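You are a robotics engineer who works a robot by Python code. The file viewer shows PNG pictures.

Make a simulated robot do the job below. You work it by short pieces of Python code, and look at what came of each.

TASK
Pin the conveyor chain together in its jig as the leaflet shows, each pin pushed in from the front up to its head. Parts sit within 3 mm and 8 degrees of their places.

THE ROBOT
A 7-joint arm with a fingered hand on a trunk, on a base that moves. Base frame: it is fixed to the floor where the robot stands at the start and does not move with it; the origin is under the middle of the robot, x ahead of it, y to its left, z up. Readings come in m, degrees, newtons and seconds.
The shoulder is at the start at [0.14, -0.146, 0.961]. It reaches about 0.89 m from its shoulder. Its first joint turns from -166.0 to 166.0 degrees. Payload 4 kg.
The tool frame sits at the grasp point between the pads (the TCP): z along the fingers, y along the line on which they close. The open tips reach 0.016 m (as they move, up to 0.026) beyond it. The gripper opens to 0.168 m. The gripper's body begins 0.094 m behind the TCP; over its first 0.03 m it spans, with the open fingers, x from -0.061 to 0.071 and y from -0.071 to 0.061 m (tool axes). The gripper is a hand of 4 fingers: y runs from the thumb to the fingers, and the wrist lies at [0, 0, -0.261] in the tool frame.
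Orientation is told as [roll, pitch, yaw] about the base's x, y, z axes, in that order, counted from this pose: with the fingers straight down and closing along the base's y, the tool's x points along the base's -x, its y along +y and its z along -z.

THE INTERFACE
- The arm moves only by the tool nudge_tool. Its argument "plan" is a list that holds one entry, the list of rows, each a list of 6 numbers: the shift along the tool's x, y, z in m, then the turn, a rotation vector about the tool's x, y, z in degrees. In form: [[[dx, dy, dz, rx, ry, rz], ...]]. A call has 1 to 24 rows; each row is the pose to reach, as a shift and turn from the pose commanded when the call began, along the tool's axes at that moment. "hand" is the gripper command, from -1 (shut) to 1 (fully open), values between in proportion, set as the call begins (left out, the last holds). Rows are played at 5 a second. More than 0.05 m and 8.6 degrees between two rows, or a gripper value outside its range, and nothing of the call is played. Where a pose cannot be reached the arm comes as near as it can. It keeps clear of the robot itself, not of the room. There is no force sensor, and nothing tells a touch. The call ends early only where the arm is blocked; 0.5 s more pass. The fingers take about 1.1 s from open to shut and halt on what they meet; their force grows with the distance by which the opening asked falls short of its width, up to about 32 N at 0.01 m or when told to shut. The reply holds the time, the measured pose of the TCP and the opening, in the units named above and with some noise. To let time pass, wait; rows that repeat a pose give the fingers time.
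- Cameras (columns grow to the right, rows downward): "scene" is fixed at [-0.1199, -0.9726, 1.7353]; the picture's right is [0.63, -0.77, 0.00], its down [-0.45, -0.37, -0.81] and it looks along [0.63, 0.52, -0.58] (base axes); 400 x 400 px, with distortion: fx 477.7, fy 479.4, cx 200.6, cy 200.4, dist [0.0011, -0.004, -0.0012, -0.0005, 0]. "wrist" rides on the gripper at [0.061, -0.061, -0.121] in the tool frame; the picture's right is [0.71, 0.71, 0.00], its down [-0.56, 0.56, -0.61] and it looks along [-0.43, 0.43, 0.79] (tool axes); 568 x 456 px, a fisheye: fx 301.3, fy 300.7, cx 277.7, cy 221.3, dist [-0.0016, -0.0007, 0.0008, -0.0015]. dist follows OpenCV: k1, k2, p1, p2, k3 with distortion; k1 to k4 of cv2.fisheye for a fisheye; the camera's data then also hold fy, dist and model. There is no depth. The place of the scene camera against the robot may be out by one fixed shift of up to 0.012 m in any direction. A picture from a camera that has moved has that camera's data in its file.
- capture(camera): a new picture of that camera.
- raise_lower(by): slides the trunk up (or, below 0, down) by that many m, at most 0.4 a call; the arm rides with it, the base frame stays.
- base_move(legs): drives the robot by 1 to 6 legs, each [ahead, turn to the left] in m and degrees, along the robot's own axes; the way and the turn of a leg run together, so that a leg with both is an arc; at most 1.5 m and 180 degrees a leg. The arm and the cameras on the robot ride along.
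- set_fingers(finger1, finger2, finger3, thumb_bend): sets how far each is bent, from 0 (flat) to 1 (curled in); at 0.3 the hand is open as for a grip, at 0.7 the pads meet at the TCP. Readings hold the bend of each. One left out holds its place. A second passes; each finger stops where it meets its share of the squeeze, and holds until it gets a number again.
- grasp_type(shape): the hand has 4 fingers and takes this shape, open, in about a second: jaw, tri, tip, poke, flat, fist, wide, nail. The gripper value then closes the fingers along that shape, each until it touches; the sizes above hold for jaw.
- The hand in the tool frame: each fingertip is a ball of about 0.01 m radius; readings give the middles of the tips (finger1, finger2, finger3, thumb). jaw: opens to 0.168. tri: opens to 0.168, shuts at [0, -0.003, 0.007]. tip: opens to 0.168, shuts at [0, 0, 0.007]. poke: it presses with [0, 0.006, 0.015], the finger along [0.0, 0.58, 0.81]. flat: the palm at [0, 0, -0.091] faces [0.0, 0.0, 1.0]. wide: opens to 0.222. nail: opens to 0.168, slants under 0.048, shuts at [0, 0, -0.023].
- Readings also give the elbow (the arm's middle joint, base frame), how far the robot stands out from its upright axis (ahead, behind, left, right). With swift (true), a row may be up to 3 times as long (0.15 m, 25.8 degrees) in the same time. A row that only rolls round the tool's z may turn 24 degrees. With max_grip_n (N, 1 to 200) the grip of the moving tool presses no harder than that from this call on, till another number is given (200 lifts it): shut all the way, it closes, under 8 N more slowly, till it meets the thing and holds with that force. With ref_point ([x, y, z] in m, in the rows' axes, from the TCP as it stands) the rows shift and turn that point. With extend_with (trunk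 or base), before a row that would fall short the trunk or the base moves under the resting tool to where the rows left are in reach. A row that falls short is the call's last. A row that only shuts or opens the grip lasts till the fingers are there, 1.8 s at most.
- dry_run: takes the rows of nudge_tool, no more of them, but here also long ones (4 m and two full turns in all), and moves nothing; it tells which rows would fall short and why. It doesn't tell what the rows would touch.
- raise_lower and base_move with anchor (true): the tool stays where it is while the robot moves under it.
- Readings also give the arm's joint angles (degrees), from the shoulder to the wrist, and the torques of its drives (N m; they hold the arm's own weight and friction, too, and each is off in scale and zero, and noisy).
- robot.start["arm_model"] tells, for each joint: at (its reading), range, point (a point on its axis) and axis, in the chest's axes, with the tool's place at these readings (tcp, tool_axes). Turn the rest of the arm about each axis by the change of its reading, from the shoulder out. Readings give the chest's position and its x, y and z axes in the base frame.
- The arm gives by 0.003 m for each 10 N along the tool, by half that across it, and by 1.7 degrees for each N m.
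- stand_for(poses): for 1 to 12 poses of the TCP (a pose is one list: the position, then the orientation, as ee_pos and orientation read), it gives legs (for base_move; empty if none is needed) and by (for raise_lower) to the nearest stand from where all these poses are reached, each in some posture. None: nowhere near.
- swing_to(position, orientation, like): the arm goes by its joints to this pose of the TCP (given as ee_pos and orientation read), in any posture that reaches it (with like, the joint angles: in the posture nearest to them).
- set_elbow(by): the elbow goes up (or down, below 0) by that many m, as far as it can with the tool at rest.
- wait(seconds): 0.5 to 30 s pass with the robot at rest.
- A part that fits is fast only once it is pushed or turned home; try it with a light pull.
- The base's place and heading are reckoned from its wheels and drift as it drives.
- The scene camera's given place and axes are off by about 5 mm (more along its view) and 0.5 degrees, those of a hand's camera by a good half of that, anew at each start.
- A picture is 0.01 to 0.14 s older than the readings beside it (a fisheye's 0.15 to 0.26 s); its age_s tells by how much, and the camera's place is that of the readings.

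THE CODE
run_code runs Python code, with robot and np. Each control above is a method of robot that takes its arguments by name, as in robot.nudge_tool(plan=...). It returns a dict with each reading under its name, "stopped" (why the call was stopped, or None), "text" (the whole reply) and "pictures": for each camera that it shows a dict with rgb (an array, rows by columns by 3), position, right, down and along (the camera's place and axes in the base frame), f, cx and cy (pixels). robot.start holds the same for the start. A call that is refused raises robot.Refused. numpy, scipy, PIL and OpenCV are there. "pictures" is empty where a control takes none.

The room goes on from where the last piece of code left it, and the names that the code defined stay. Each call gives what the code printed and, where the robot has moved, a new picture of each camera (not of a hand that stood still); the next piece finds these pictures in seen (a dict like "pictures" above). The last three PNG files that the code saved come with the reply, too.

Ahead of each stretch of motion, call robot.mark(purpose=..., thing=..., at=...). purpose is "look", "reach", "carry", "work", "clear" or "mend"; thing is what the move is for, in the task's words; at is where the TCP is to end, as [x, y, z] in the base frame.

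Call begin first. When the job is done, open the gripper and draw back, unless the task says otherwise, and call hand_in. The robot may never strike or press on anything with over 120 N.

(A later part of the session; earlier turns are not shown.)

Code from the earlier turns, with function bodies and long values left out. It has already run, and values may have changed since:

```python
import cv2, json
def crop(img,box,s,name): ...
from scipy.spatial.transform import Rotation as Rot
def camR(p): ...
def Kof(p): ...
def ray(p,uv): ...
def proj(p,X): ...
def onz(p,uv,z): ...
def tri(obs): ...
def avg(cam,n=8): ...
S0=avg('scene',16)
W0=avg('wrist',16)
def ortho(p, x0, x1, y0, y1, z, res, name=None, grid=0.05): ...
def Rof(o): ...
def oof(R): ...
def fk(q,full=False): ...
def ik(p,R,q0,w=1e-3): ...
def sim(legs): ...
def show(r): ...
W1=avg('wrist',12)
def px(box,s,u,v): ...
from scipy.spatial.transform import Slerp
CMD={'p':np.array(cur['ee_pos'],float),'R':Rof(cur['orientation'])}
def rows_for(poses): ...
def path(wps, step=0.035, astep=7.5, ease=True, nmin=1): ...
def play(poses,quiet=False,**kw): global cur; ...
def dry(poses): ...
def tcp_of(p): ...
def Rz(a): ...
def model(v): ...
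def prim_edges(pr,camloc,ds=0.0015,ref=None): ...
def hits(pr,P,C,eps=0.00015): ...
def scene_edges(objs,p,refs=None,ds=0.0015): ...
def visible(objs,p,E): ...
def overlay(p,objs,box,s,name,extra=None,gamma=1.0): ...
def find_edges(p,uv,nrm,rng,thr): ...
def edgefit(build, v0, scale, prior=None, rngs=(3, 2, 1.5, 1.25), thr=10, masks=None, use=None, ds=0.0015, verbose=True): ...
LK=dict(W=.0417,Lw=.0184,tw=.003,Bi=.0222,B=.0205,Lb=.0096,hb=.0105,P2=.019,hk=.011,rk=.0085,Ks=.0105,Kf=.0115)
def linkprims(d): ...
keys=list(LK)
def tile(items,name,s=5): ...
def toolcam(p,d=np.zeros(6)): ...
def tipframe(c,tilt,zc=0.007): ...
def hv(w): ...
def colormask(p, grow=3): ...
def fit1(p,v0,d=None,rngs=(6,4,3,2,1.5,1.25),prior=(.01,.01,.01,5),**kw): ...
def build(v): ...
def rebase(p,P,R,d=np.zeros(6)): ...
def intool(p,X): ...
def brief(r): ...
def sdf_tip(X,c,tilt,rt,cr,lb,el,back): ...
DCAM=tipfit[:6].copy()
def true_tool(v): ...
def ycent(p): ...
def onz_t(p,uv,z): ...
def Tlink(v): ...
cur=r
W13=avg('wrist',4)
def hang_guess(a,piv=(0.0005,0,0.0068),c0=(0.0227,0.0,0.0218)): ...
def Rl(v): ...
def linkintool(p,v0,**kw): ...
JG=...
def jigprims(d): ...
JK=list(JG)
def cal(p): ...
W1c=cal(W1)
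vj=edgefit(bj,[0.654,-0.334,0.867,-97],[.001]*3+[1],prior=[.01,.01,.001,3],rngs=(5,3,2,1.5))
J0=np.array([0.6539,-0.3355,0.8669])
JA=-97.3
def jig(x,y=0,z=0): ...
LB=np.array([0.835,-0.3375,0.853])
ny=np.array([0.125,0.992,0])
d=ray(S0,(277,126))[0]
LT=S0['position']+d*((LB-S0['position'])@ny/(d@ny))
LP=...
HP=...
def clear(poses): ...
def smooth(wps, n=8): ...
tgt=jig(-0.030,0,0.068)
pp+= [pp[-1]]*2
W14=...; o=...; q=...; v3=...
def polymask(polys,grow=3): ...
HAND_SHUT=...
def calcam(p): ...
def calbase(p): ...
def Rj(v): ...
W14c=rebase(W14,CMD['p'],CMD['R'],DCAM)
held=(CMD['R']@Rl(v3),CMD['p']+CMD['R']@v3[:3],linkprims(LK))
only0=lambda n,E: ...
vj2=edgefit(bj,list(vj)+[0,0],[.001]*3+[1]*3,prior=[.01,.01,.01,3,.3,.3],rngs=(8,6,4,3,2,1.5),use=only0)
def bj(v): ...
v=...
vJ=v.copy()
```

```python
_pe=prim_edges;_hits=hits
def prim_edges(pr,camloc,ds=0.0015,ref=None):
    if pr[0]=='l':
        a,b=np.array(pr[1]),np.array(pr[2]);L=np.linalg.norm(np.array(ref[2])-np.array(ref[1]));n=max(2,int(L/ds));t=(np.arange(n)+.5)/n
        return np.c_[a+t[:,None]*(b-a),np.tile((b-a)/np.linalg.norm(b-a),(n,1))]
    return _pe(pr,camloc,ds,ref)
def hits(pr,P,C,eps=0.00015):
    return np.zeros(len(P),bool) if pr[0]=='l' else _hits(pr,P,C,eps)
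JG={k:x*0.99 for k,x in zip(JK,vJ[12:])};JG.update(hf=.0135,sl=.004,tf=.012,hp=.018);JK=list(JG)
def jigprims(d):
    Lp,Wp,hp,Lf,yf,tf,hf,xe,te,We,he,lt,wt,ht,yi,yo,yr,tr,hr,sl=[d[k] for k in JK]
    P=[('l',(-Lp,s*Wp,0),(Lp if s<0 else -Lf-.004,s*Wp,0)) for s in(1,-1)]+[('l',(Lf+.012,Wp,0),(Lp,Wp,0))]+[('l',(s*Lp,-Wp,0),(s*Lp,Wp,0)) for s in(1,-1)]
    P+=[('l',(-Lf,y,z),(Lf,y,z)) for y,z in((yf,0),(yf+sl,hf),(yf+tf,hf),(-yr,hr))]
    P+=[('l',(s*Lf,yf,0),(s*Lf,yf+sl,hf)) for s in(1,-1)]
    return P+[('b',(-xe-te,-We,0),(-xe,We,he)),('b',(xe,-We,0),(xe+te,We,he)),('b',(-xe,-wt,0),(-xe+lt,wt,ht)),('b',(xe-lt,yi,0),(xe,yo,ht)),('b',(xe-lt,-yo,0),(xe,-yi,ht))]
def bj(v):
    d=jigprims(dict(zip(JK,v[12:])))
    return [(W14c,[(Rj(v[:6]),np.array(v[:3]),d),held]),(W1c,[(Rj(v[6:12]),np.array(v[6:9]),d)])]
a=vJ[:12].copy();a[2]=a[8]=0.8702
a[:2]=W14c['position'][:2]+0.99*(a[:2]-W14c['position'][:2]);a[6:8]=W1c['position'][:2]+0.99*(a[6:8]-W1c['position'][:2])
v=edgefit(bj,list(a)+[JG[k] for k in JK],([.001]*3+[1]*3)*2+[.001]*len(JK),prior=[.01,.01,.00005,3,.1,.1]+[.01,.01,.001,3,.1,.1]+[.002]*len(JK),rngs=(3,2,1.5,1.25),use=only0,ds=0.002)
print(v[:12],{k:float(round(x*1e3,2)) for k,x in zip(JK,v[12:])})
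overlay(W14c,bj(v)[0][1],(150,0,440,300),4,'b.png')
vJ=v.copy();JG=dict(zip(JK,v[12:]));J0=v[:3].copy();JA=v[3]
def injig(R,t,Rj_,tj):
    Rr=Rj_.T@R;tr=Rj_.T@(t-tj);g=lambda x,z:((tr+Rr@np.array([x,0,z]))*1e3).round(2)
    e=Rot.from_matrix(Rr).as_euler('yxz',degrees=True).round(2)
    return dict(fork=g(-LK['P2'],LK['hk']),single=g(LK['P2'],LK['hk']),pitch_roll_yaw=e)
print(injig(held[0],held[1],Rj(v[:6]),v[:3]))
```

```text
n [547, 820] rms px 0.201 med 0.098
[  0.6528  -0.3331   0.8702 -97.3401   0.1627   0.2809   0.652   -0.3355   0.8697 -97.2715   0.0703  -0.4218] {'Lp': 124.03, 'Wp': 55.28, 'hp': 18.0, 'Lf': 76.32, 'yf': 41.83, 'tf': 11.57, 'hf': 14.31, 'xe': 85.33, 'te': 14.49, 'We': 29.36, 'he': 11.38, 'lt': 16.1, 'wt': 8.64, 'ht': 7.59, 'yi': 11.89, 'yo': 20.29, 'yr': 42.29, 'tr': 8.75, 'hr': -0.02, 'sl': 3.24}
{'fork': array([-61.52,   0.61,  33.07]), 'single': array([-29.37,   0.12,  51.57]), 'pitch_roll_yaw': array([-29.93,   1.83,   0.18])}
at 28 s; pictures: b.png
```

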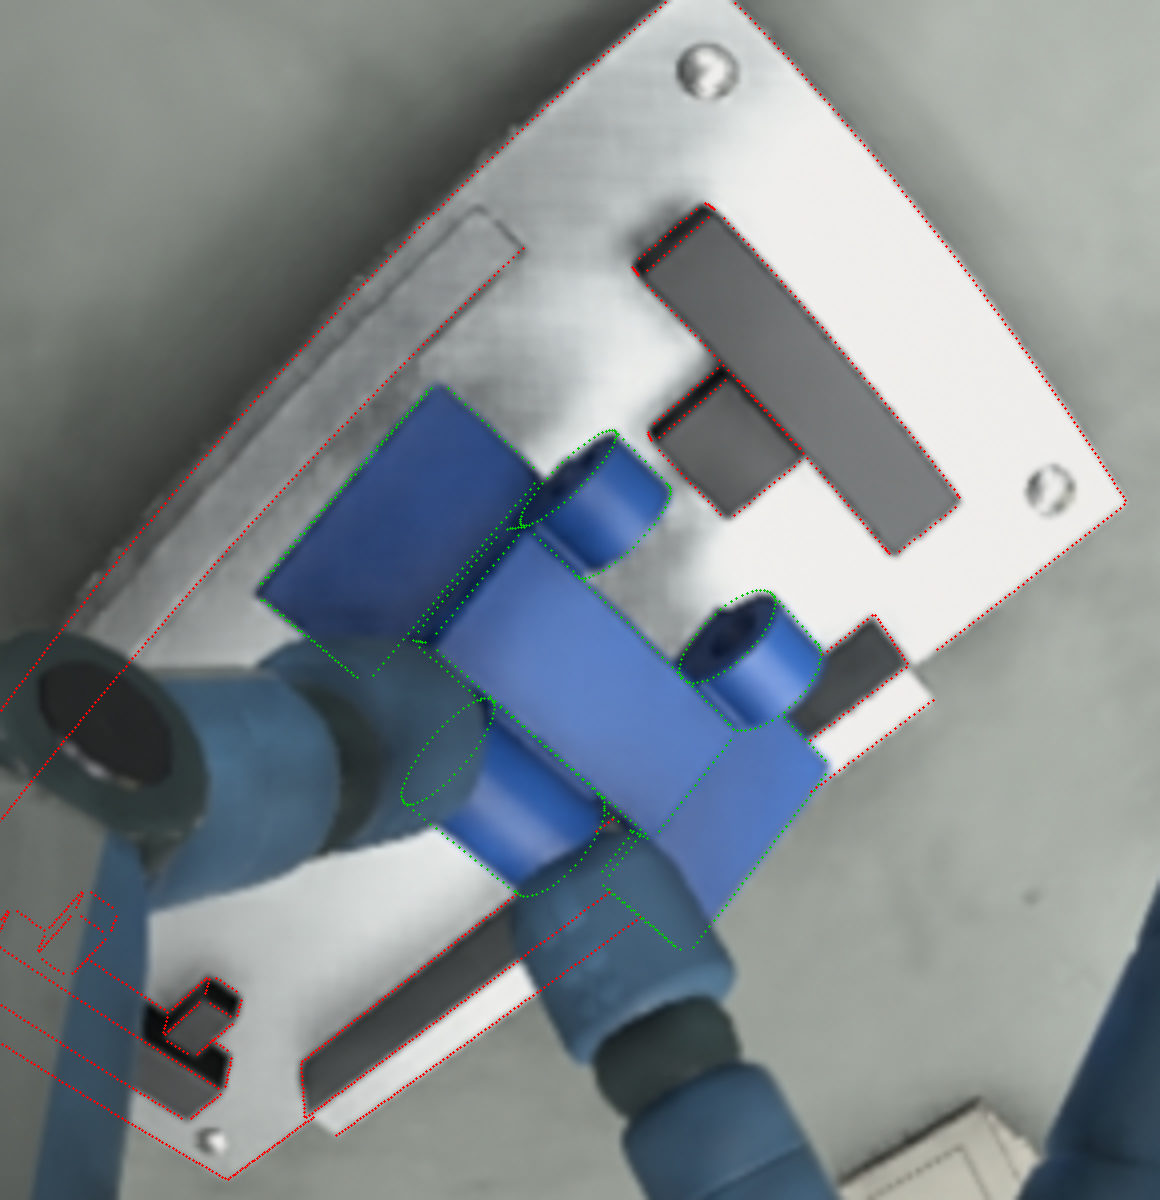

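```python
def tojig(p): return Rz(JA).T@(p-J0)
print(tojig(CMD['p'])*1e3)
y0=tojig(CMD['p'])[1]-0.0002
RJ=Rof([0,0,JA-0.1])
rows=[(-0.031,0.060),(-0.0365,0.051),(-0.0395,0.043),(-0.0385,0.036),(-0.036,0.029),(-0.0342,0.0245),(-0.0337,0.0223),(-0.0337,0.0223),(-0.0337,0.0223)]
play([(jig(x,y0,z),RJ) for x,z in rows],quiet=True);brief(cur)
def look(links=(),heldguess=None,name='a.png',box=(170,0,440,270),s=4,maskf=None,n=6,rngs=(4,3,2,1.5,1.25),jprior=(.003,.003,.001,.5,.1,.1)):
    # fits the jig, placed links (jig frame x,y,yaw) and a held link in one wrist picture
    global WL
    W=avg('wrist',n);WL=W;q=rebase(W,CMD['p'],CMD['R'],DCAM);q['mask']=colormask(W)|(HAND_SHUT if maskf is None else maskf)
    lp=linkprims(LK);jp=jigprims(JG);nl=len(links)
    def b(v):
        Rj_=Rj(v[:6]);o=[(Rj_,np.array(v[:3]),jp)]
        for i in range(nl):
            x,y,a=v[6+3*i:9+3*i];o.append((Rj_@Rz(a),v[:3]+Rj_@np.array([x,y,0]),lp))
        if heldguess is not None:
            h=v[6+3*nl:];o.append((CMD['R']@Rl(h),CMD['p']+CMD['R']@np.array(h[:3]),lp))
        return [(q,o)]
    v0=[*J0,JA,0,0]+[x for l in links for x in l]+(list(heldguess) if heldguess is not None else [])
    sc=[.001]*3+[1]*3+[.001,.001,1]*nl+([.001]*3+[1]*3 if heldguess is not None else [])
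    pr=list(jprior)+[.003,.003,3]*nl+([.005]*3+[3,3,10] if heldguess is not None else [])
    v=edgefit(b,v0,sc,prior=pr,rngs=rngs,ds=0.0018)
    o=b(v)[0][1];overlay(q,o,box,s,name,gamma=0.8)
    Rj_=Rj(v[:6]);print('jig shift mm',(Rz(JA).T@(v[:3]-J0)*1e3).round(2),'ang',(v[3:6]-[JA,0,0]).round(2))
    L=[tuple(v[6+3*i:9+3*i]) for i in range(nl)]
    for l in L: print('link',round(l[0]*1e3,2),round(l[1]*1e3,2),round(l[2],2))
    out=dict(q=q,v=v,links=L,objs=o,Rj=Rj_,tj=v[:3])
    if heldguess is not None:
        out['held']=v[6+3*nl:];out['hj']=injig(o[-1][0],o[-1][1],Rj_,v[:3]);print('held',out['held'],out['hj'])
    return out
res=look(heldguess=hang_guess(0))
```

```text
[-27.8047   1.3573  64.6974]
z 0.8935 cmd 0.8925 tau [-6.57, -3.75, 0.14, 0.18] tips [0.0004, 0.015, 0.0062] [-0.0002, -0.0168, 0.0073] w 0.1138
n [791] rms px 0.353 med 0.17
jig shift mm [ 0.29  0.21 -1.3 ] ang [-0.16  0.08  0.21]
held [ 0.023  -0.0004  0.0216  0.7658 -0.4575  0.8556] {'fork': array([-75.43,   0.07,  10.7 ]), 'single': array([-38.35,   0.62,  10.18]), 'pitch_roll_yaw': array([0.8 , 0.68, 0.83])}
at 30 s; pictures: scene, wrist, a.png
```

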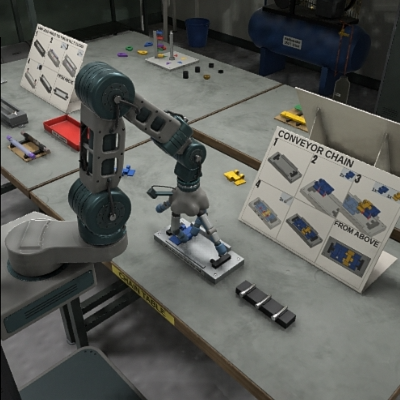

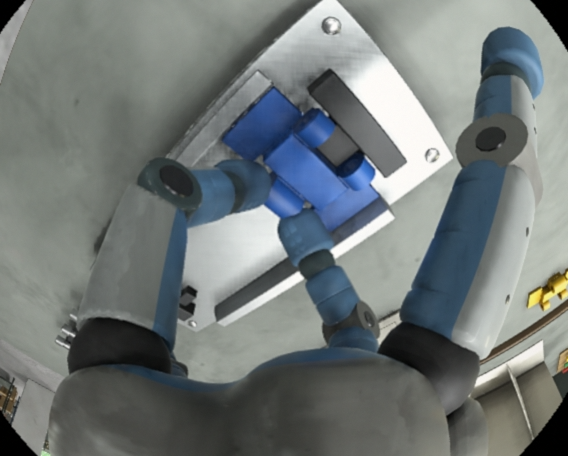

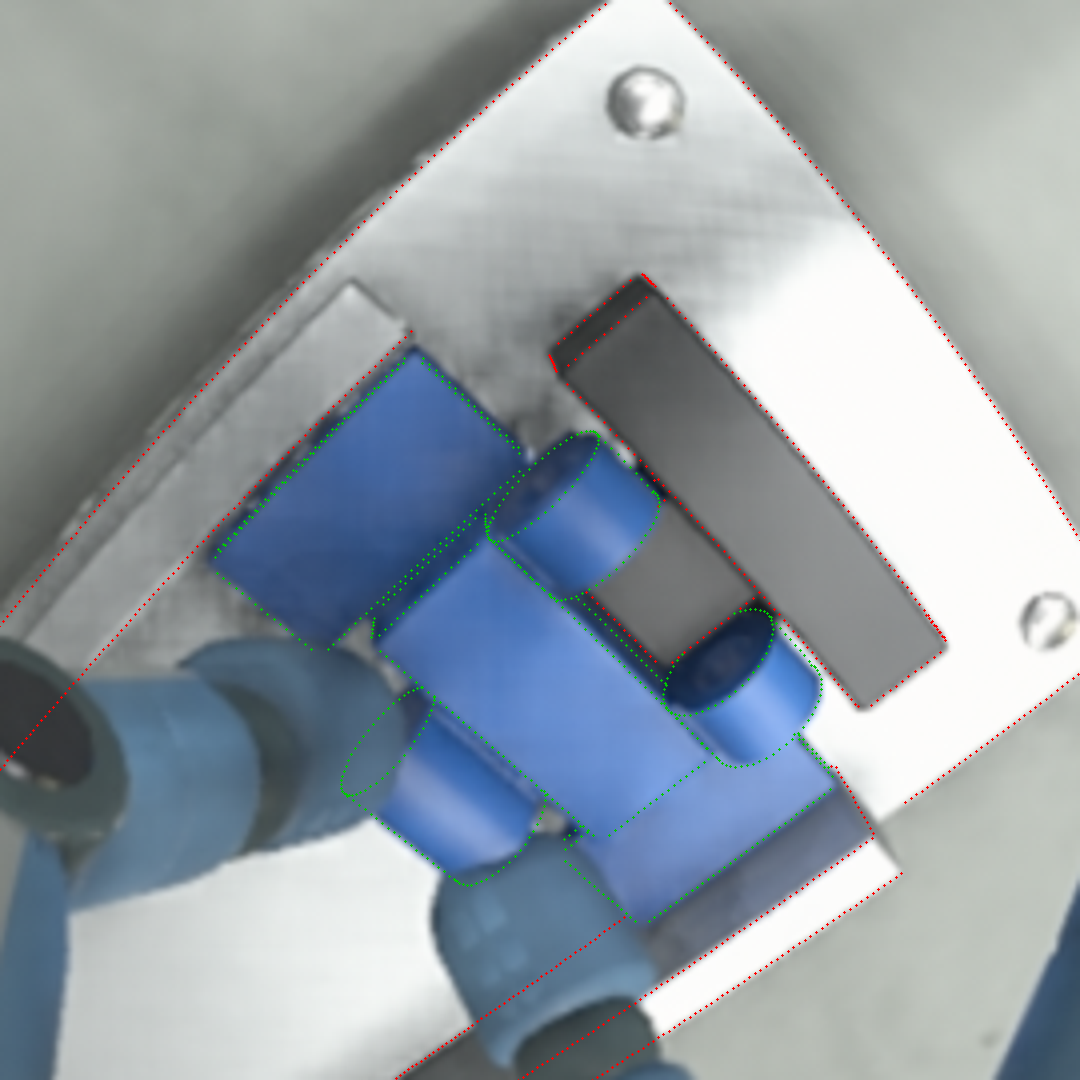

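```python
robot.mark(purpose='clear',thing='first blue link',at=(CMD['p']+[0,0,0.04]).round(4).tolist())
p=CMD['p'].copy()
play([(p,RJ)]*2+[(p+[0,0,z],RJ) for z in (0.006,0.02,0.034,0.04,0.04)],hand=hv(0.034),quiet=True);brief(cur);print(cur['bend'])
HAND_34=polymask([[(118,170),(130,148),(150,145),(175,158),(205,152),(235,146),(256,160),(260,180),(245,198),(215,205),(178,220),(175,340),(190,378),(240,378),(280,355),(328,347),(322,315),(305,275),(288,240),(292,222),(315,214),(332,225),(345,255),(362,295),(380,312),(382,340),(400,315),(430,230),(455,165),(450,135),(468,110),(478,70),(480,30),(530,25),(548,60),(540,180),(510,310),(490,370),(500,456),(45,456),(50,380),(70,310),(90,225)]])
res=look(links=[(-0.0565,0.0005,0.5)],maskf=HAND_34,box=(200,0,440,240),s=5)
```

```text
z 0.934 cmd 0.9325 tau [-5.47, -5.0, 0.05, 0.16] tips [-0.0004, 0.0271, 0.0071] [-0.0004, -0.0251, 0.0059] w 0.0338
[0.04, 0.62, 0.04, 0.62]
n [1007] rms px 0.343 med 0.182
jig shift mm [-0.05  0.29  2.02] ang [-0.16  0.17  0.24]
link -56.47 0.58 0.55
at 32 s; pictures: scene, wrist, a.png
```

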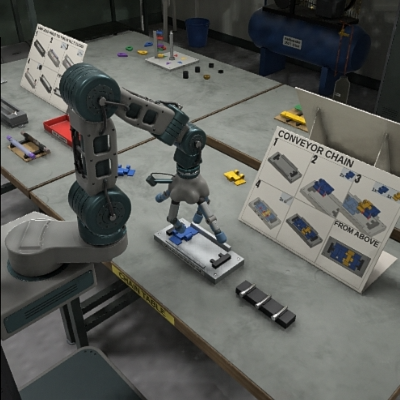

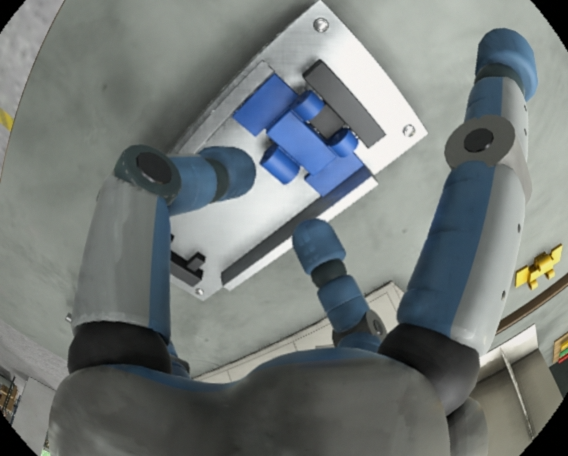

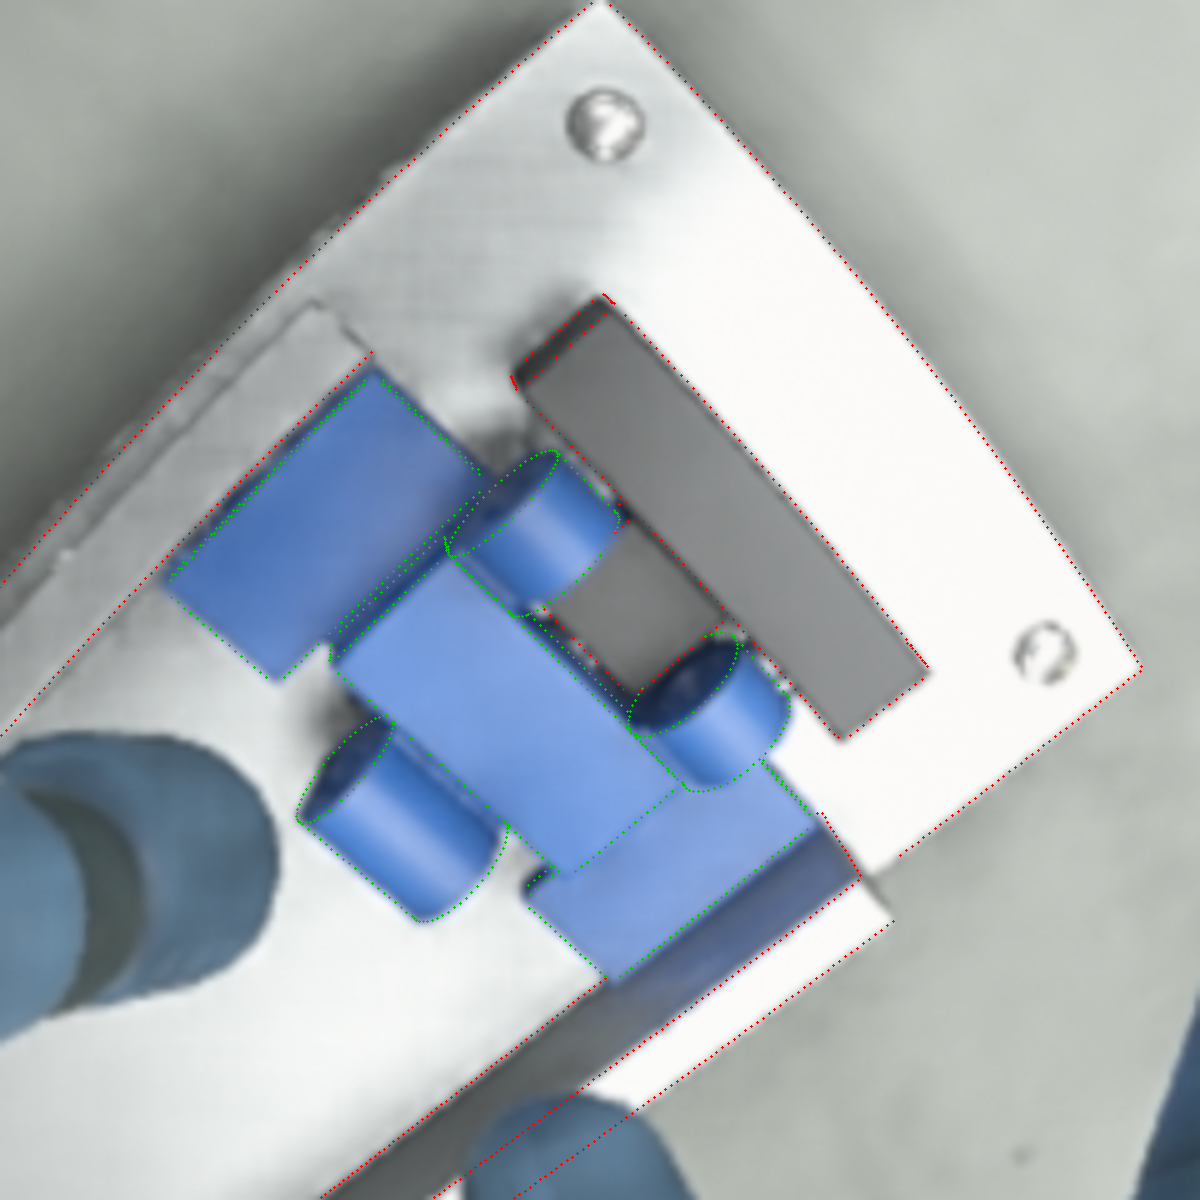

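```python
q=res['q'];Rj_,tj=res['Rj'],res['tj'];jp=jigprims(JG)
def b(v): return [(q,[(Rj_@Rz(v[2]),tj+Rj_@np.array([v[0],v[1],0]),linkprims({k:x*v[3] for k,x in LK.items()})),(Rj_,tj,jp)])]
v=edgefit(b,[-0.0565,0.0006,0.55,1.0],[.001,.001,1,.01],prior=[.01,.01,3,.1],rngs=(2,1.5,1.25),use=only0,ds=0.001);print(v)
def b(v): return [(q,[(Rj_@Rz(v[2]),tj+Rj_@np.array([v[0],v[1],0]),linkprims(dict(zip(keys,v[3:])))),(Rj_,tj,jp)])]
v=edgefit(b,[-0.0565,0.0006,0.55]+[LK[k] for k in keys],[.001,.001,1]+[.001]*12,prior=[.01,.01,3]+[.001,.001,.00001]+[.001]*9,rngs=(2,1.5,1.25),use=only0,ds=0.001);print(v[:3],{k:float(round(x*1e3,2)) for k,x in zip(keys,v[3:])})
ZT=0.852
def cb(p):
    P,R=tcp_of(p);q=rebase(p,P,R,DCAM);q['mask']=colormask(p);return q
for nm,p,g in (('L1',W0,[0.585,0.077,ZT,128]),('L2',W0,[0.80,0.125,ZT,205]),('Y',W13,[1.01,-0.21,ZT,160])):
    q=cb(p);v=fit1(q,g,prior=(.02,.02,.0005,10),rngs=(8,6,4,3,2,1.5));print(nm,v)
    u=proj(q,v[:3])[0].astype(int);overlay(q,[(Rz(v[3]),v[:3],linkprims(LK))],(u[0]-50,u[1]-50,u[0]+50,u[1]+50),7,nm+'.png')
```

```text
n [605] rms px 0.449 med 0.312
[-0.0565  0.0006  0.5619  1.0048]
n [551] rms px 0.385 med 0.211
[-0.0568  0.0006  0.4218] {'W': 41.25, 'Lw': 18.73, 'tw': 2.44, 'Bi': 22.28, 'B': 21.09, 'Lb': 10.02, 'hb': 10.29, 'P2': 18.19, 'hk': 8.47, 'rk': 8.78, 'Ks': 10.32, 'Kf': 10.8}
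n [285] rms px 0.613 med 0.358
L1 [  0.5846   0.0796   0.8574 147.2414]
n [442] rms px 0.51 med 0.274
L2 [  0.8095   0.1304   0.8498 210.0097]
n [199] rms px 0.721 med 0.704
Y [  1.0171  -0.2151   0.852  162.0257]
at 32 s; pictures: L1.png, L2.png, Y.png
```

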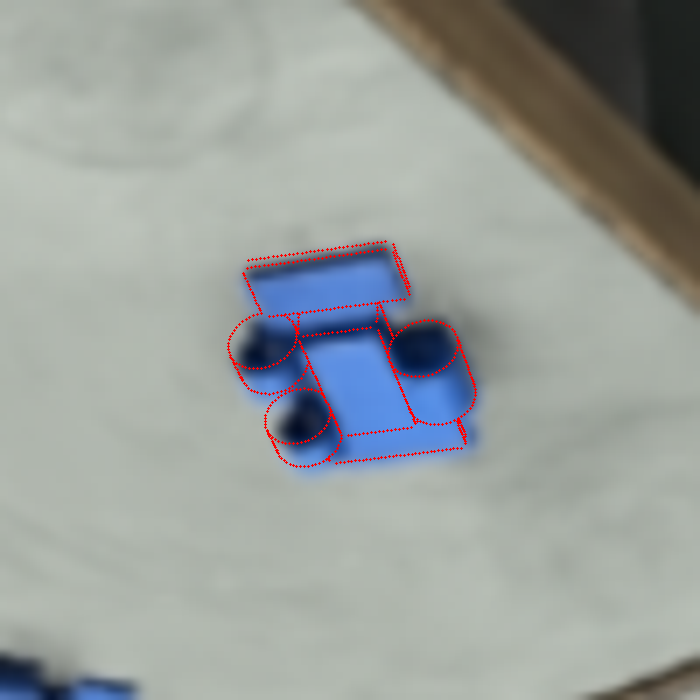

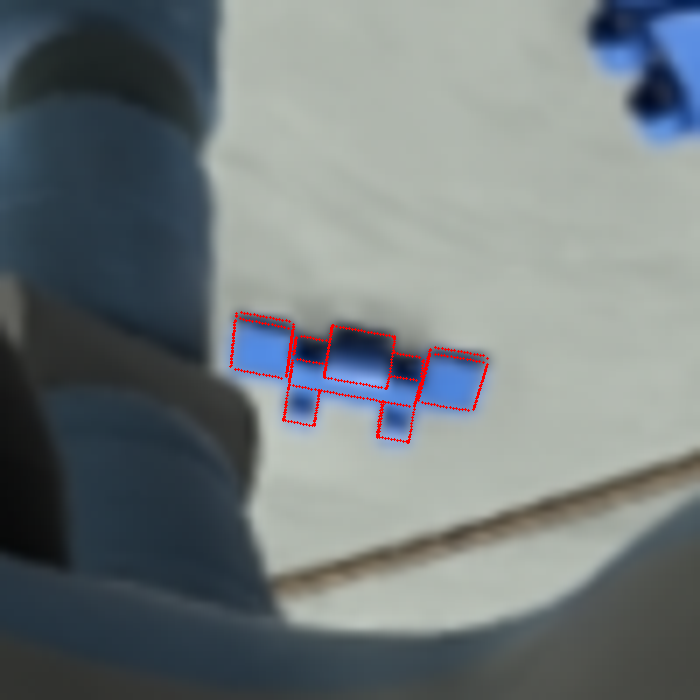

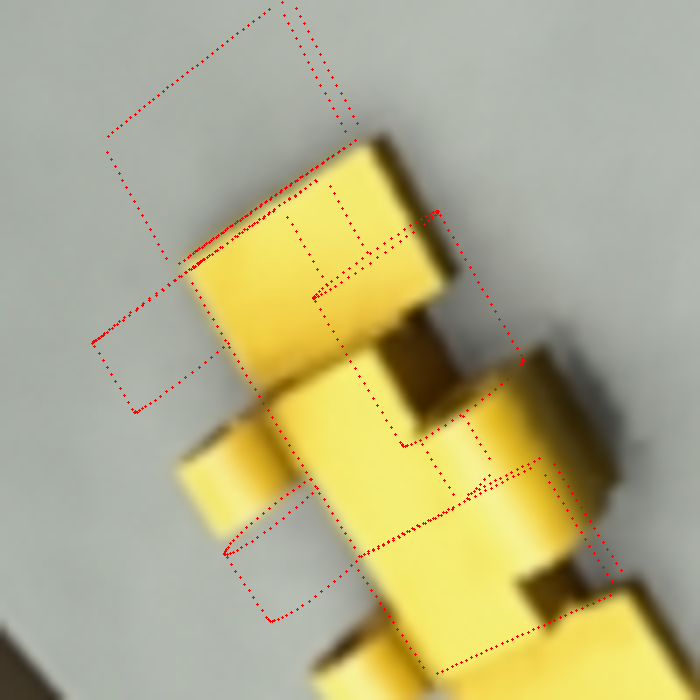

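```python
for k in LK: LK[k]*=1.004
LK['hb']=0.0095
LINKS=[(-0.0566,0.0006,0.5)]
def grasp_pose(c,d,h=0.0): 
    return np.array([c[0]+0.0215*np.cos(np.radians(d)),c[1]+0.0215*np.sin(np.radians(d)),0.8738+h]),Rof([0,0,d])
g,Rg=grasp_pose((0.808,0.129),-150,0.028)
robot.mark(purpose='reach',thing='second blue link',at=(g-[0,0,0.028]).round(4).tolist())
pp=path(smooth([([0.67,-0.26,0.965],Rof([0,0,-101])),(g+[-0.01,-0.03,0.06],Rof([0,0,-147])),(g,Rg)]),step=0.04,astep=7);pp+=[pp[-1]]*2
print(len(pp),clear(pp));dry(pp)
play(pp,hand=hv(0.040))
def see_link(guess,name='a.png',maskf=None,**kw):
    global WL
    W=avg('wrist',6);WL=W;q=toolcam(W,DCAM);q['mask']=colormask(W)|(HAND_34 if maskf is None else maskf)
    def bld(v): return [(q,[(Rl(v),np.array(v[:3]),linkprims(LK))])]
    v=edgefit(bld,guess,[.001]*3+[1]*3,prior=kw.pop('prior',[.01,.01,.003,6,.3,.3]),rngs=kw.pop('rngs',(10,8,6,4,3,2,1.5,1.25)))
    overlay(q,bld(v)[0][1],(180,50,400,260),5,name,gamma=0.8);print('link in tool',v);return v
v=see_link([0.0215,0,0.050,0,0,0])
```

```text
15 0.13
every row is in reach
fingertips at the last pose, as now bent (base frame): [[0.898, 0.181, 0.915], [0.803, 0.095, 0.895], [0.683, 0.056, 0.915], [0.777, 0.141, 0.896]]
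{'stopped': None, 'clock': 34.8, 'ee_pos': [0.7898, 0.1186, 0.9029], 'orientation': [0.1, -0.1, -149.8], 'grip_width': 0.0394, 'bend': [0.04, 0.6, 0.04, 0.6], 'fingertips': [[0.1248, -0.0002, -0.0134], [-0.0001, 0.0288, 0.0067], [-0.1245, -0.0004, -0.0133], [0.0001, -0.0284, 0.0067]], 'joint angles': [-15.3, -25.0, 23.5, 108.0, 0.2, 48.5, 92.9], 'joint torques': [0.46, -0.13, -11.98, -4.66, -0.04, -0.05, 0.03], 'robot x, y, heading': [0.2514, -0.1009, -7.2], 'chest position': [0.2517, -0.1032, 1.1009], 'trunk travel left (down, up)': [-0.585, 0.005]}
cmd [0.7894 0.1183 0.9018] [   0.    0. -150.] err mm [0.4 0.3 1.1]
n [372] rms px 0.442 med 0.25
link in tool [ 0.0203 -0.0023  0.052   0.3939 -0.2725  0.1669]
at 35 s; pictures: scene, wrist, a.png
```

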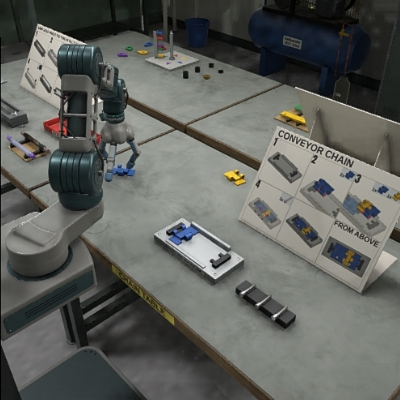

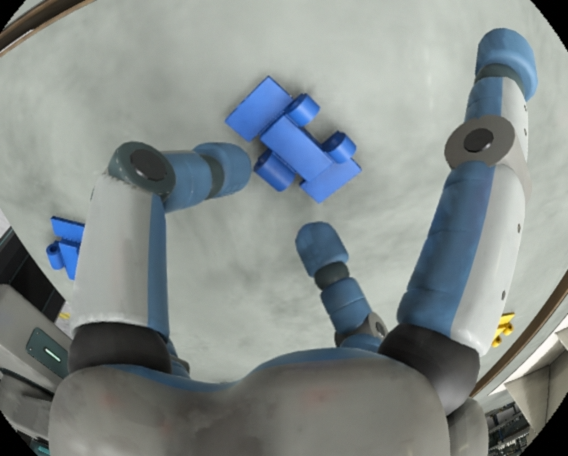

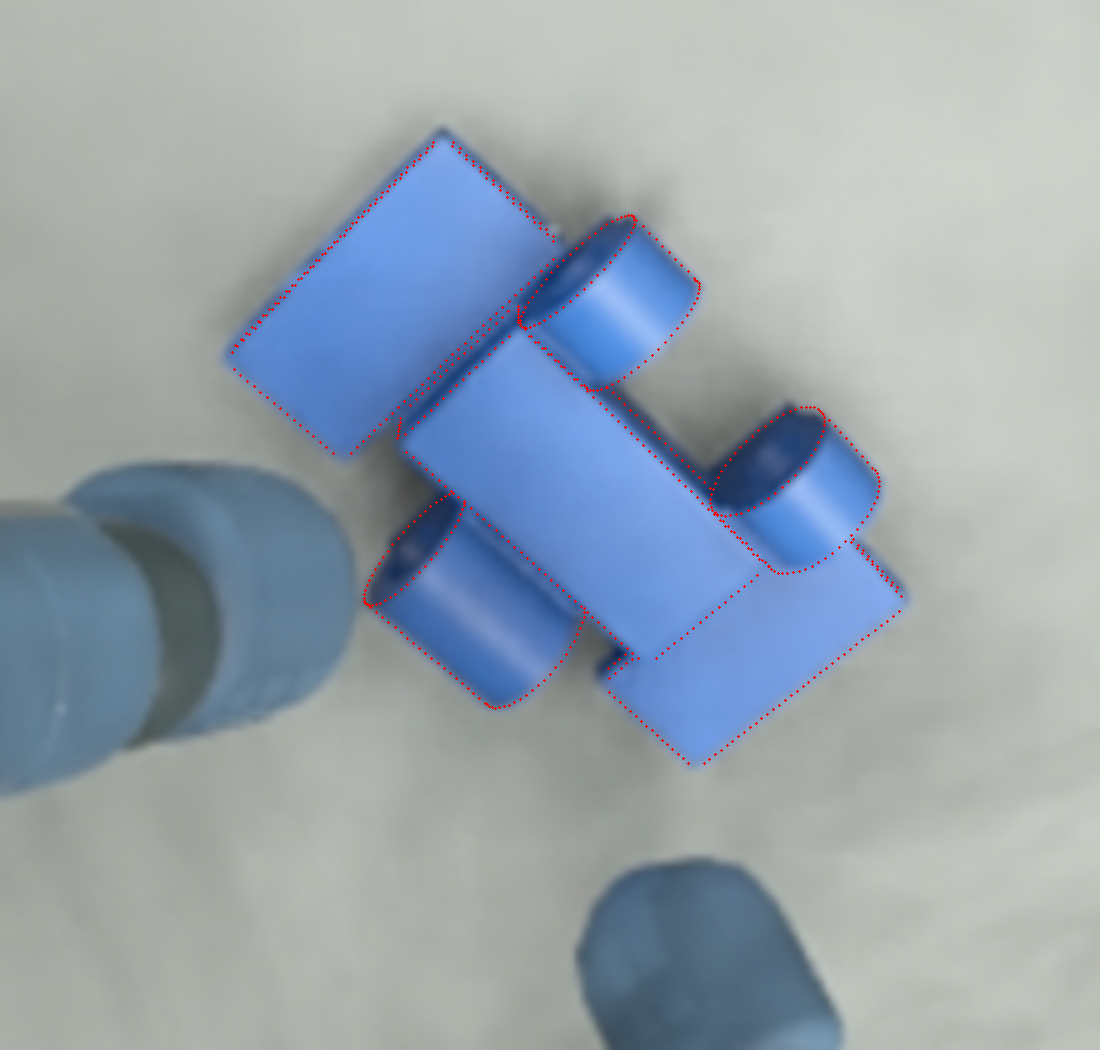

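```python
def descend(v,want=(0.0218,0.0002,0.0226)):
    Rn=Rz(v[3])@CMD['R'];c=CMD['p']+CMD['R']@np.array(v[:3])
    g=c-Rn@np.array(want);print('grasp',g)
    h=CMD['p'][2]-g[2]
    return play([(g+[0,0,h*f]+(CMD['p']-g)*[1,1,0]*max(0,2*f-1),Rn) for f in (0.75,0.42,0.14,0.0,0.0)],quiet=True)
descend(v);brief(cur)
cur=robot.set_fingers(finger1=0.0,finger2=0.7,finger3=0.0,thumb_bend=0.7);show(cur)
v=see_link([0.0218,0,0.0226,0,0,0],maskf=HAND_SHUT,prior=[.01,.01,.003,6,3,3],rngs=(4,3,2,1.5,1.25))
```

```text
grasp [0.7869 0.1196 0.8724]
z 0.8718 cmd 0.8724 tau [-11.94, -4.05, 0.09, 0.02] tips [-0.0001, 0.0288, 0.0067] [0.0001, -0.0284, 0.0067] w 0.0396
{'stopped': None, 'clock': 37.2, 'ee_pos': [0.7875, 0.1196, 0.8721], 'orientation': [0.1, 0.0, -149.7], 'grip_width': 0.1145, 'bend': [0.0, 0.61, 0.0, 0.69], 'fingertips': [[0.1279, -0.0005, -0.0165], [-0.0001, 0.0279, 0.0099], [-0.1257, -0.0005, -0.0153], [-0.0002, -0.0066, 0.0036]], 'joint angles': [-15.5, -25.2, 27.0, 109.8, 0.3, 43.2, 93.1], 'joint torques': [-0.05, 0.3, -11.69, -4.16, -0.02, -0.05, 0.06], 'robot x, y, heading': [0.2514, -0.1009, -7.2], 'chest position': [0.2517, -0.1031, 1.1009], 'trunk travel left (down, up)': [-0.585, 0.005]}
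n [107] rms px 0.378 med 0.249
link in tool [ 0.0233 -0.0021  0.0186  0.8147  6.3842  2.5939]
at 37 s; pictures: scene, wrist, a.png
```

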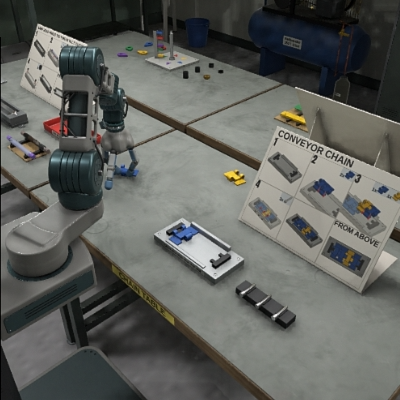

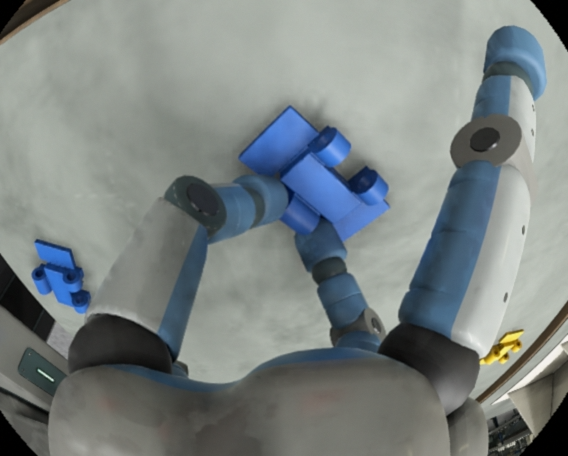

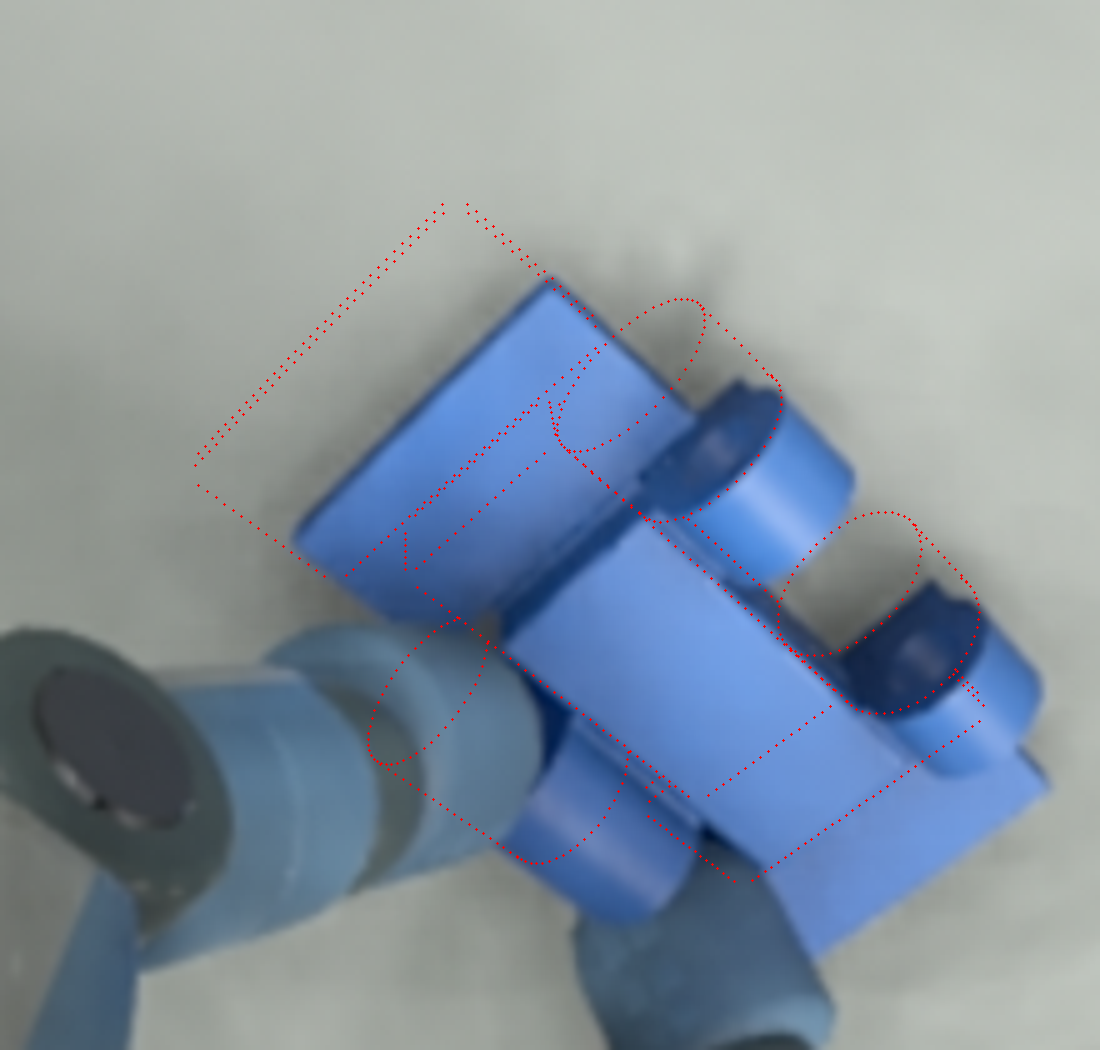

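```python
v=see_link([0.0218,0.011,0.0226,0,0,0],maskf=np.zeros((456,568),bool),prior=[.01,.01,.003,6,3,3],rngs=(6,4,3,2,1.5,1.25))
```

```text
n [311] rms px 0.462 med 0.346
link in tool [0.0225 0.0117 0.021  1.1849 1.072  0.4922]
at 37 s; pictures: a.png
```

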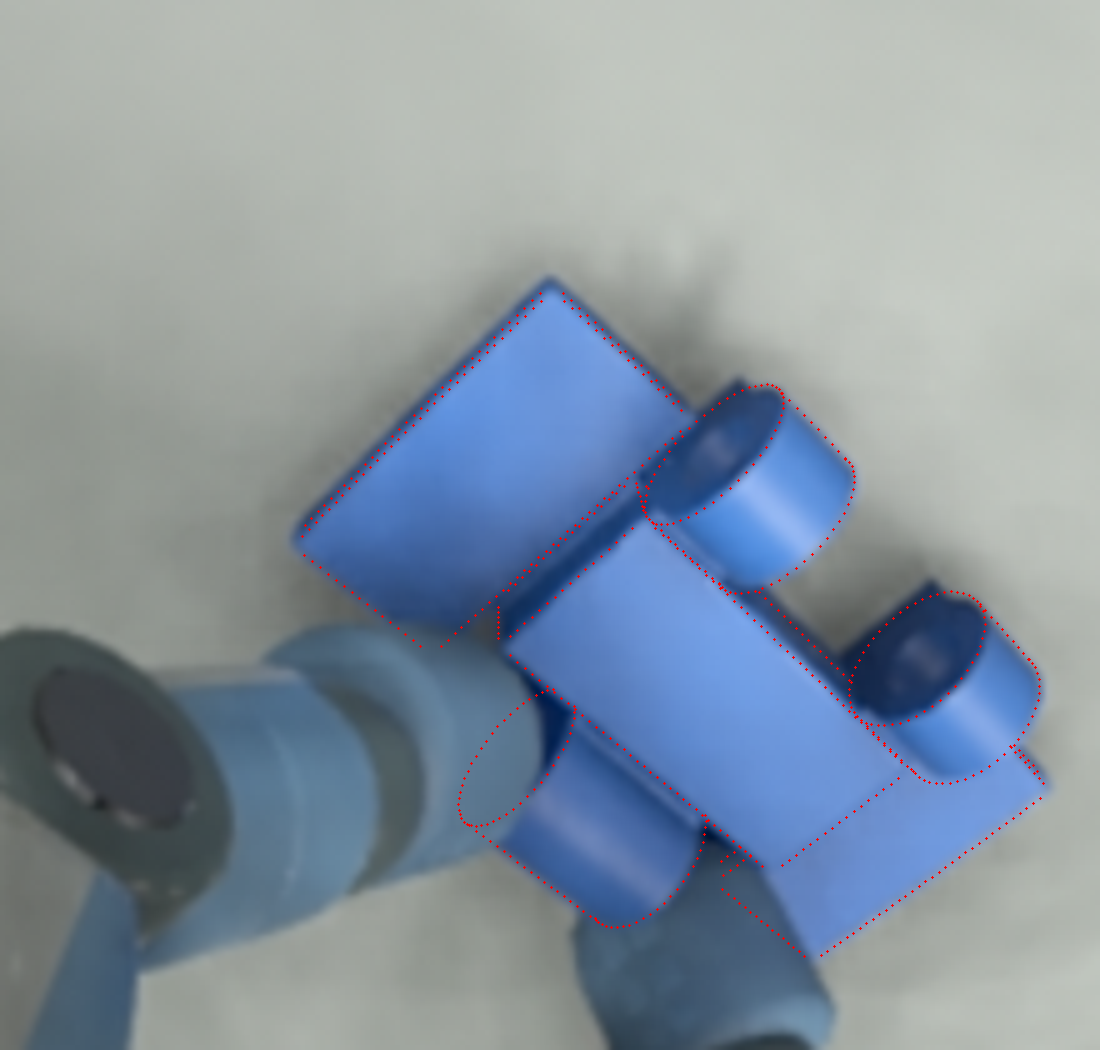

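```python
robot.mark(purpose='mend',thing='second blue link',at=(CMD['p']+CMD['R']@np.array([0,0.0115,-0.0013])).round(4).tolist())
Rn=Rz(1.0)@CMD['R'];c=CMD['p']+CMD['R']@np.array(v[:3]);g=c-Rn@np.array([0.0220,0.0002,0.0224]);p=CMD['p'].copy()
play([(p+[0,0,0.001],CMD['R']),((p+g)/2+[0,0,0.001],Rn),(g,Rn),(g,Rn)],hand=hv(0.036),quiet=True);brief(cur)
play([(g,Rn)]*2,hand=-1,quiet=True);brief(cur);print(cur['bend'])
v=see_link([0.022,0,0.0224,0,0,0],maskf=HAND_SHUT,prior=[.01,.01,.003,6,3,3],rngs=(4,3,2,1.5,1.25))
```

```text
z 0.8731 cmd 0.8738 tau [-11.99, -4.75, 0.02, 0.0] tips [-0.0004, 0.0284, 0.0071] [0.0005, -0.0263, 0.0076] w 0.035
z 0.8731 cmd 0.8738 tau [-12.23, -4.61, 0.05, 0.01] tips [-0.0007, 0.0179, 0.0068] [0.0006, -0.0136, 0.0052] w 0.0166
[0.17, 0.66, 0.18, 0.67]
n [250] rms px 0.489 med 0.374
link in tool [ 0.0225  0.0014  0.0205 -0.018   1.6625  1.2645]
at 40 s; pictures: scene, wrist, a.png
```

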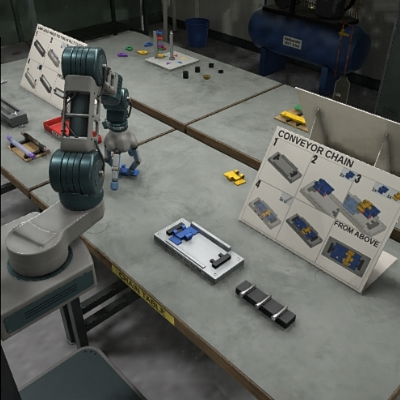

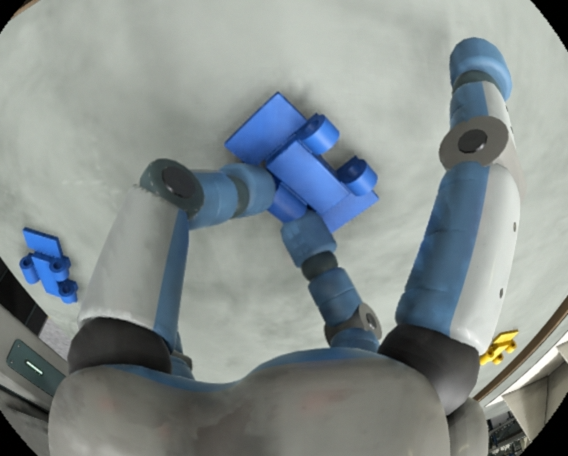

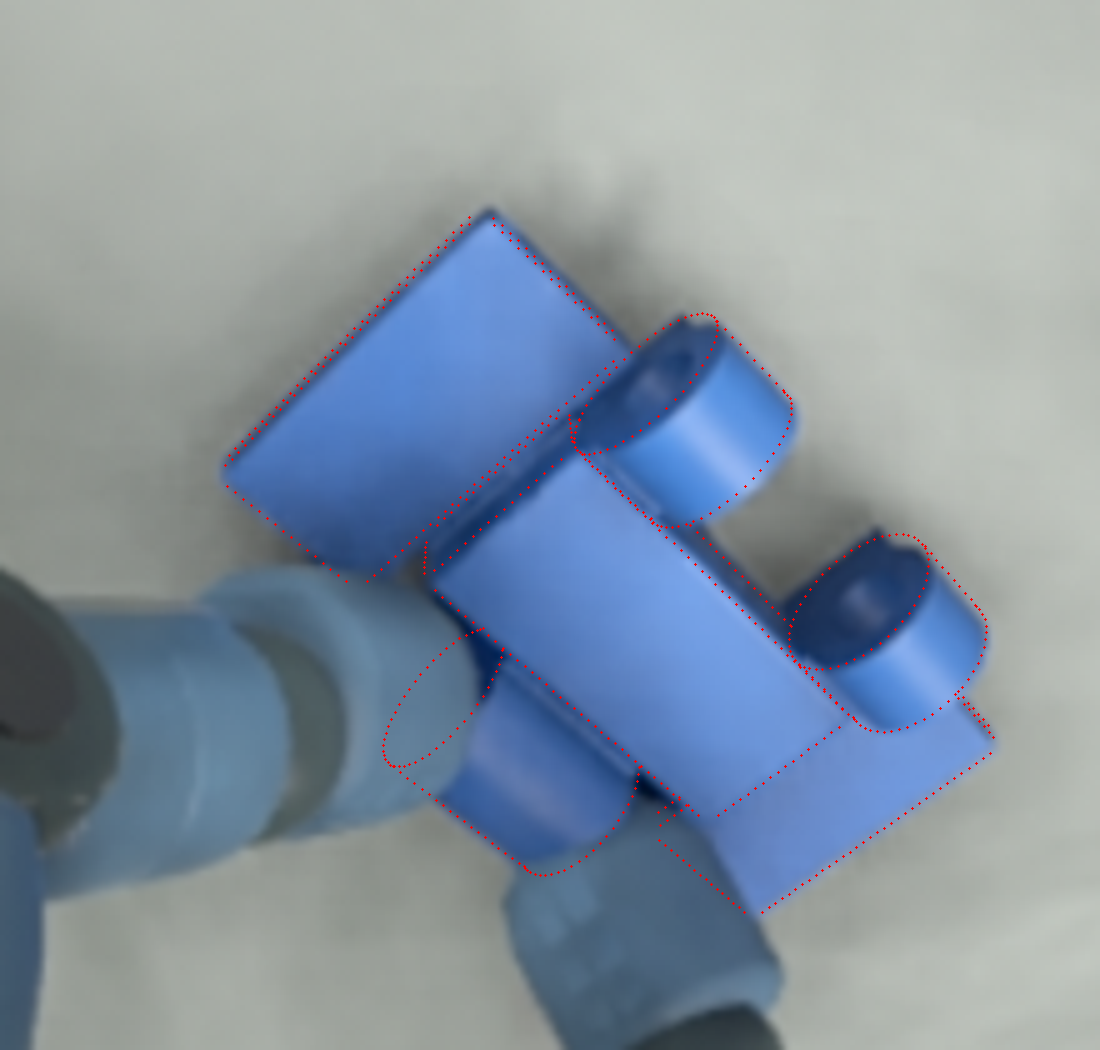

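```python
robot.mark(purpose='carry',thing='second blue link',at=jig(0.0035,0,0.0222).round(4).tolist())
cur=robot.set_fingers(finger1=0.0,finger3=0.0)
p=CMD['p'].copy();R_=CMD['R']
pp=[(p+[0,0,0.005],R_),(p+[0,0,0.016],R_),(p+[0,0,0.034],R_)]
sv=dict(CMD);CMD['p']=pp[-1][0]
pp+=path(smooth([(p+[-0.005,-0.02,0.10],Rz(2)@R_),(jig(-0.03,0,0.105),Rof([0,0,-99])),(jig(0.005,0.0,0.060),RJ)]),step=0.038,astep=7);pp+=[pp[-1]]*2
CMD.update(sv)
print(len(pp),clear(pp),[round(q[0][2],3) for q in pp])
play(pp)
best=None
W=avg('wrist',4)
for a in (5,15,25,35):
    v3,(q,o)=linkintool(W,hang_guess(a,c0=(0.0225,0.0015,0.0215)),rngs=(5,3,2,1.5));print(a,v3)
```

```text
20 0.123 [np.float64(0.879), np.float64(0.89), np.float64(0.908), np.float64(0.925), np.float64(0.953), np.float64(0.964), np.float64(0.969), np.float64(0.972), np.float64(0.974), np.float64(0.974), np.float64(0.975), np.float64(0.974), np.float64(0.973), np.float64(0.972), np.float64(0.969), np.float64(0.963), np.float64(0.945), np.float64(0.93), np.float64(0.93), np.float64(0.93)]
{'stopped': None, 'clock': 45.5, 'ee_pos': [0.6513, -0.3363, 0.9311], 'orientation': [0.0, 0.2, -97.6], 'grip_width': 0.1135, 'bend': [0.0, 0.67, 0.03, 0.67], 'fingertips': [[0.1253, 0.0001, -0.0154], [-0.0003, 0.0172, 0.0056], [-0.1252, -0.0003, -0.0141], [0.0003, -0.015, 0.0057]], 'joint angles': [45.4, -30.7, -2.0, 135.9, -0.1, 46.2, -14.0], 'joint torques': [-0.49, 0.19, -6.06, -5.1, 0.15, 0.02, 0.05], 'robot x, y, heading': [0.2514, -0.1009, -7.2], 'chest position': [0.251, -0.1035, 1.1], 'trunk travel left (down, up)': [-0.585, 0.005]}
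cmd [ 0.6522 -0.3381  0.9302] [  0.     0.   -97.44] err mm [-0.9  1.8  0.9]
n [175] rms px 0.591 med 0.362
5 [ 0.0217  0.0001  0.0183  0.8195 -4.3692 -2.5343]
n [238] rms px 0.553 med 0.415
15 [  0.0168   0.0007   0.0268   1.0874   2.0658 -14.486 ]
n [287] rms px 0.533 med 0.348
25 [  0.0141   0.0013   0.0282  -0.9679  -0.0384 -27.1449]
n [271] rms px 0.544 med 0.323
35 [  0.014    0.0012   0.0275  -1.4522   0.0983 -29.182 ]
at 46 s; pictures: scene, wrist
```

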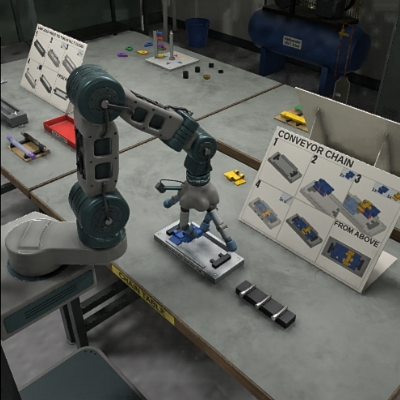

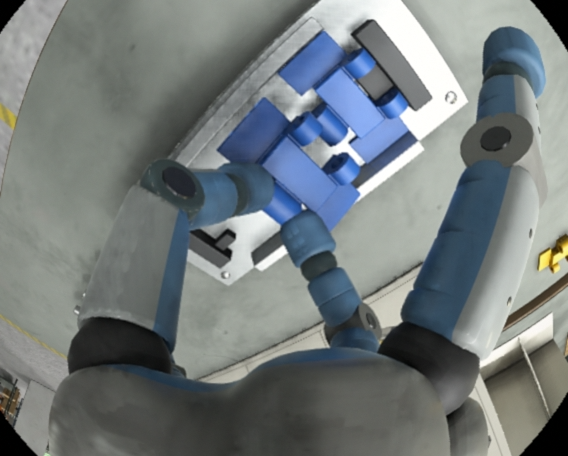

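```python
res=look(links=LINKS,heldguess=[0.0142,0.0012,0.028,-1,0,-28],box=(200,10,450,250),s=5,rngs=(5,4,3,2,1.5,1.25,1.25))
```

```text
n [1196] rms px 0.384 med 0.227
jig shift mm [ 0.97  0.72 -0.74] ang [ 0.37 -0.12  0.06]
link -57.29 0.6 0.45
held [  0.0141   0.0013   0.0281  -0.9413   0.0177 -27.2425] {'fork': array([-30.44,   1.15,  31.74]), 'single': array([ 2.69,  0.33, 48.71]), 'pitch_roll_yaw': array([-27.11,   0.02,  -1.41])}
at 46 s; pictures: a.png
```

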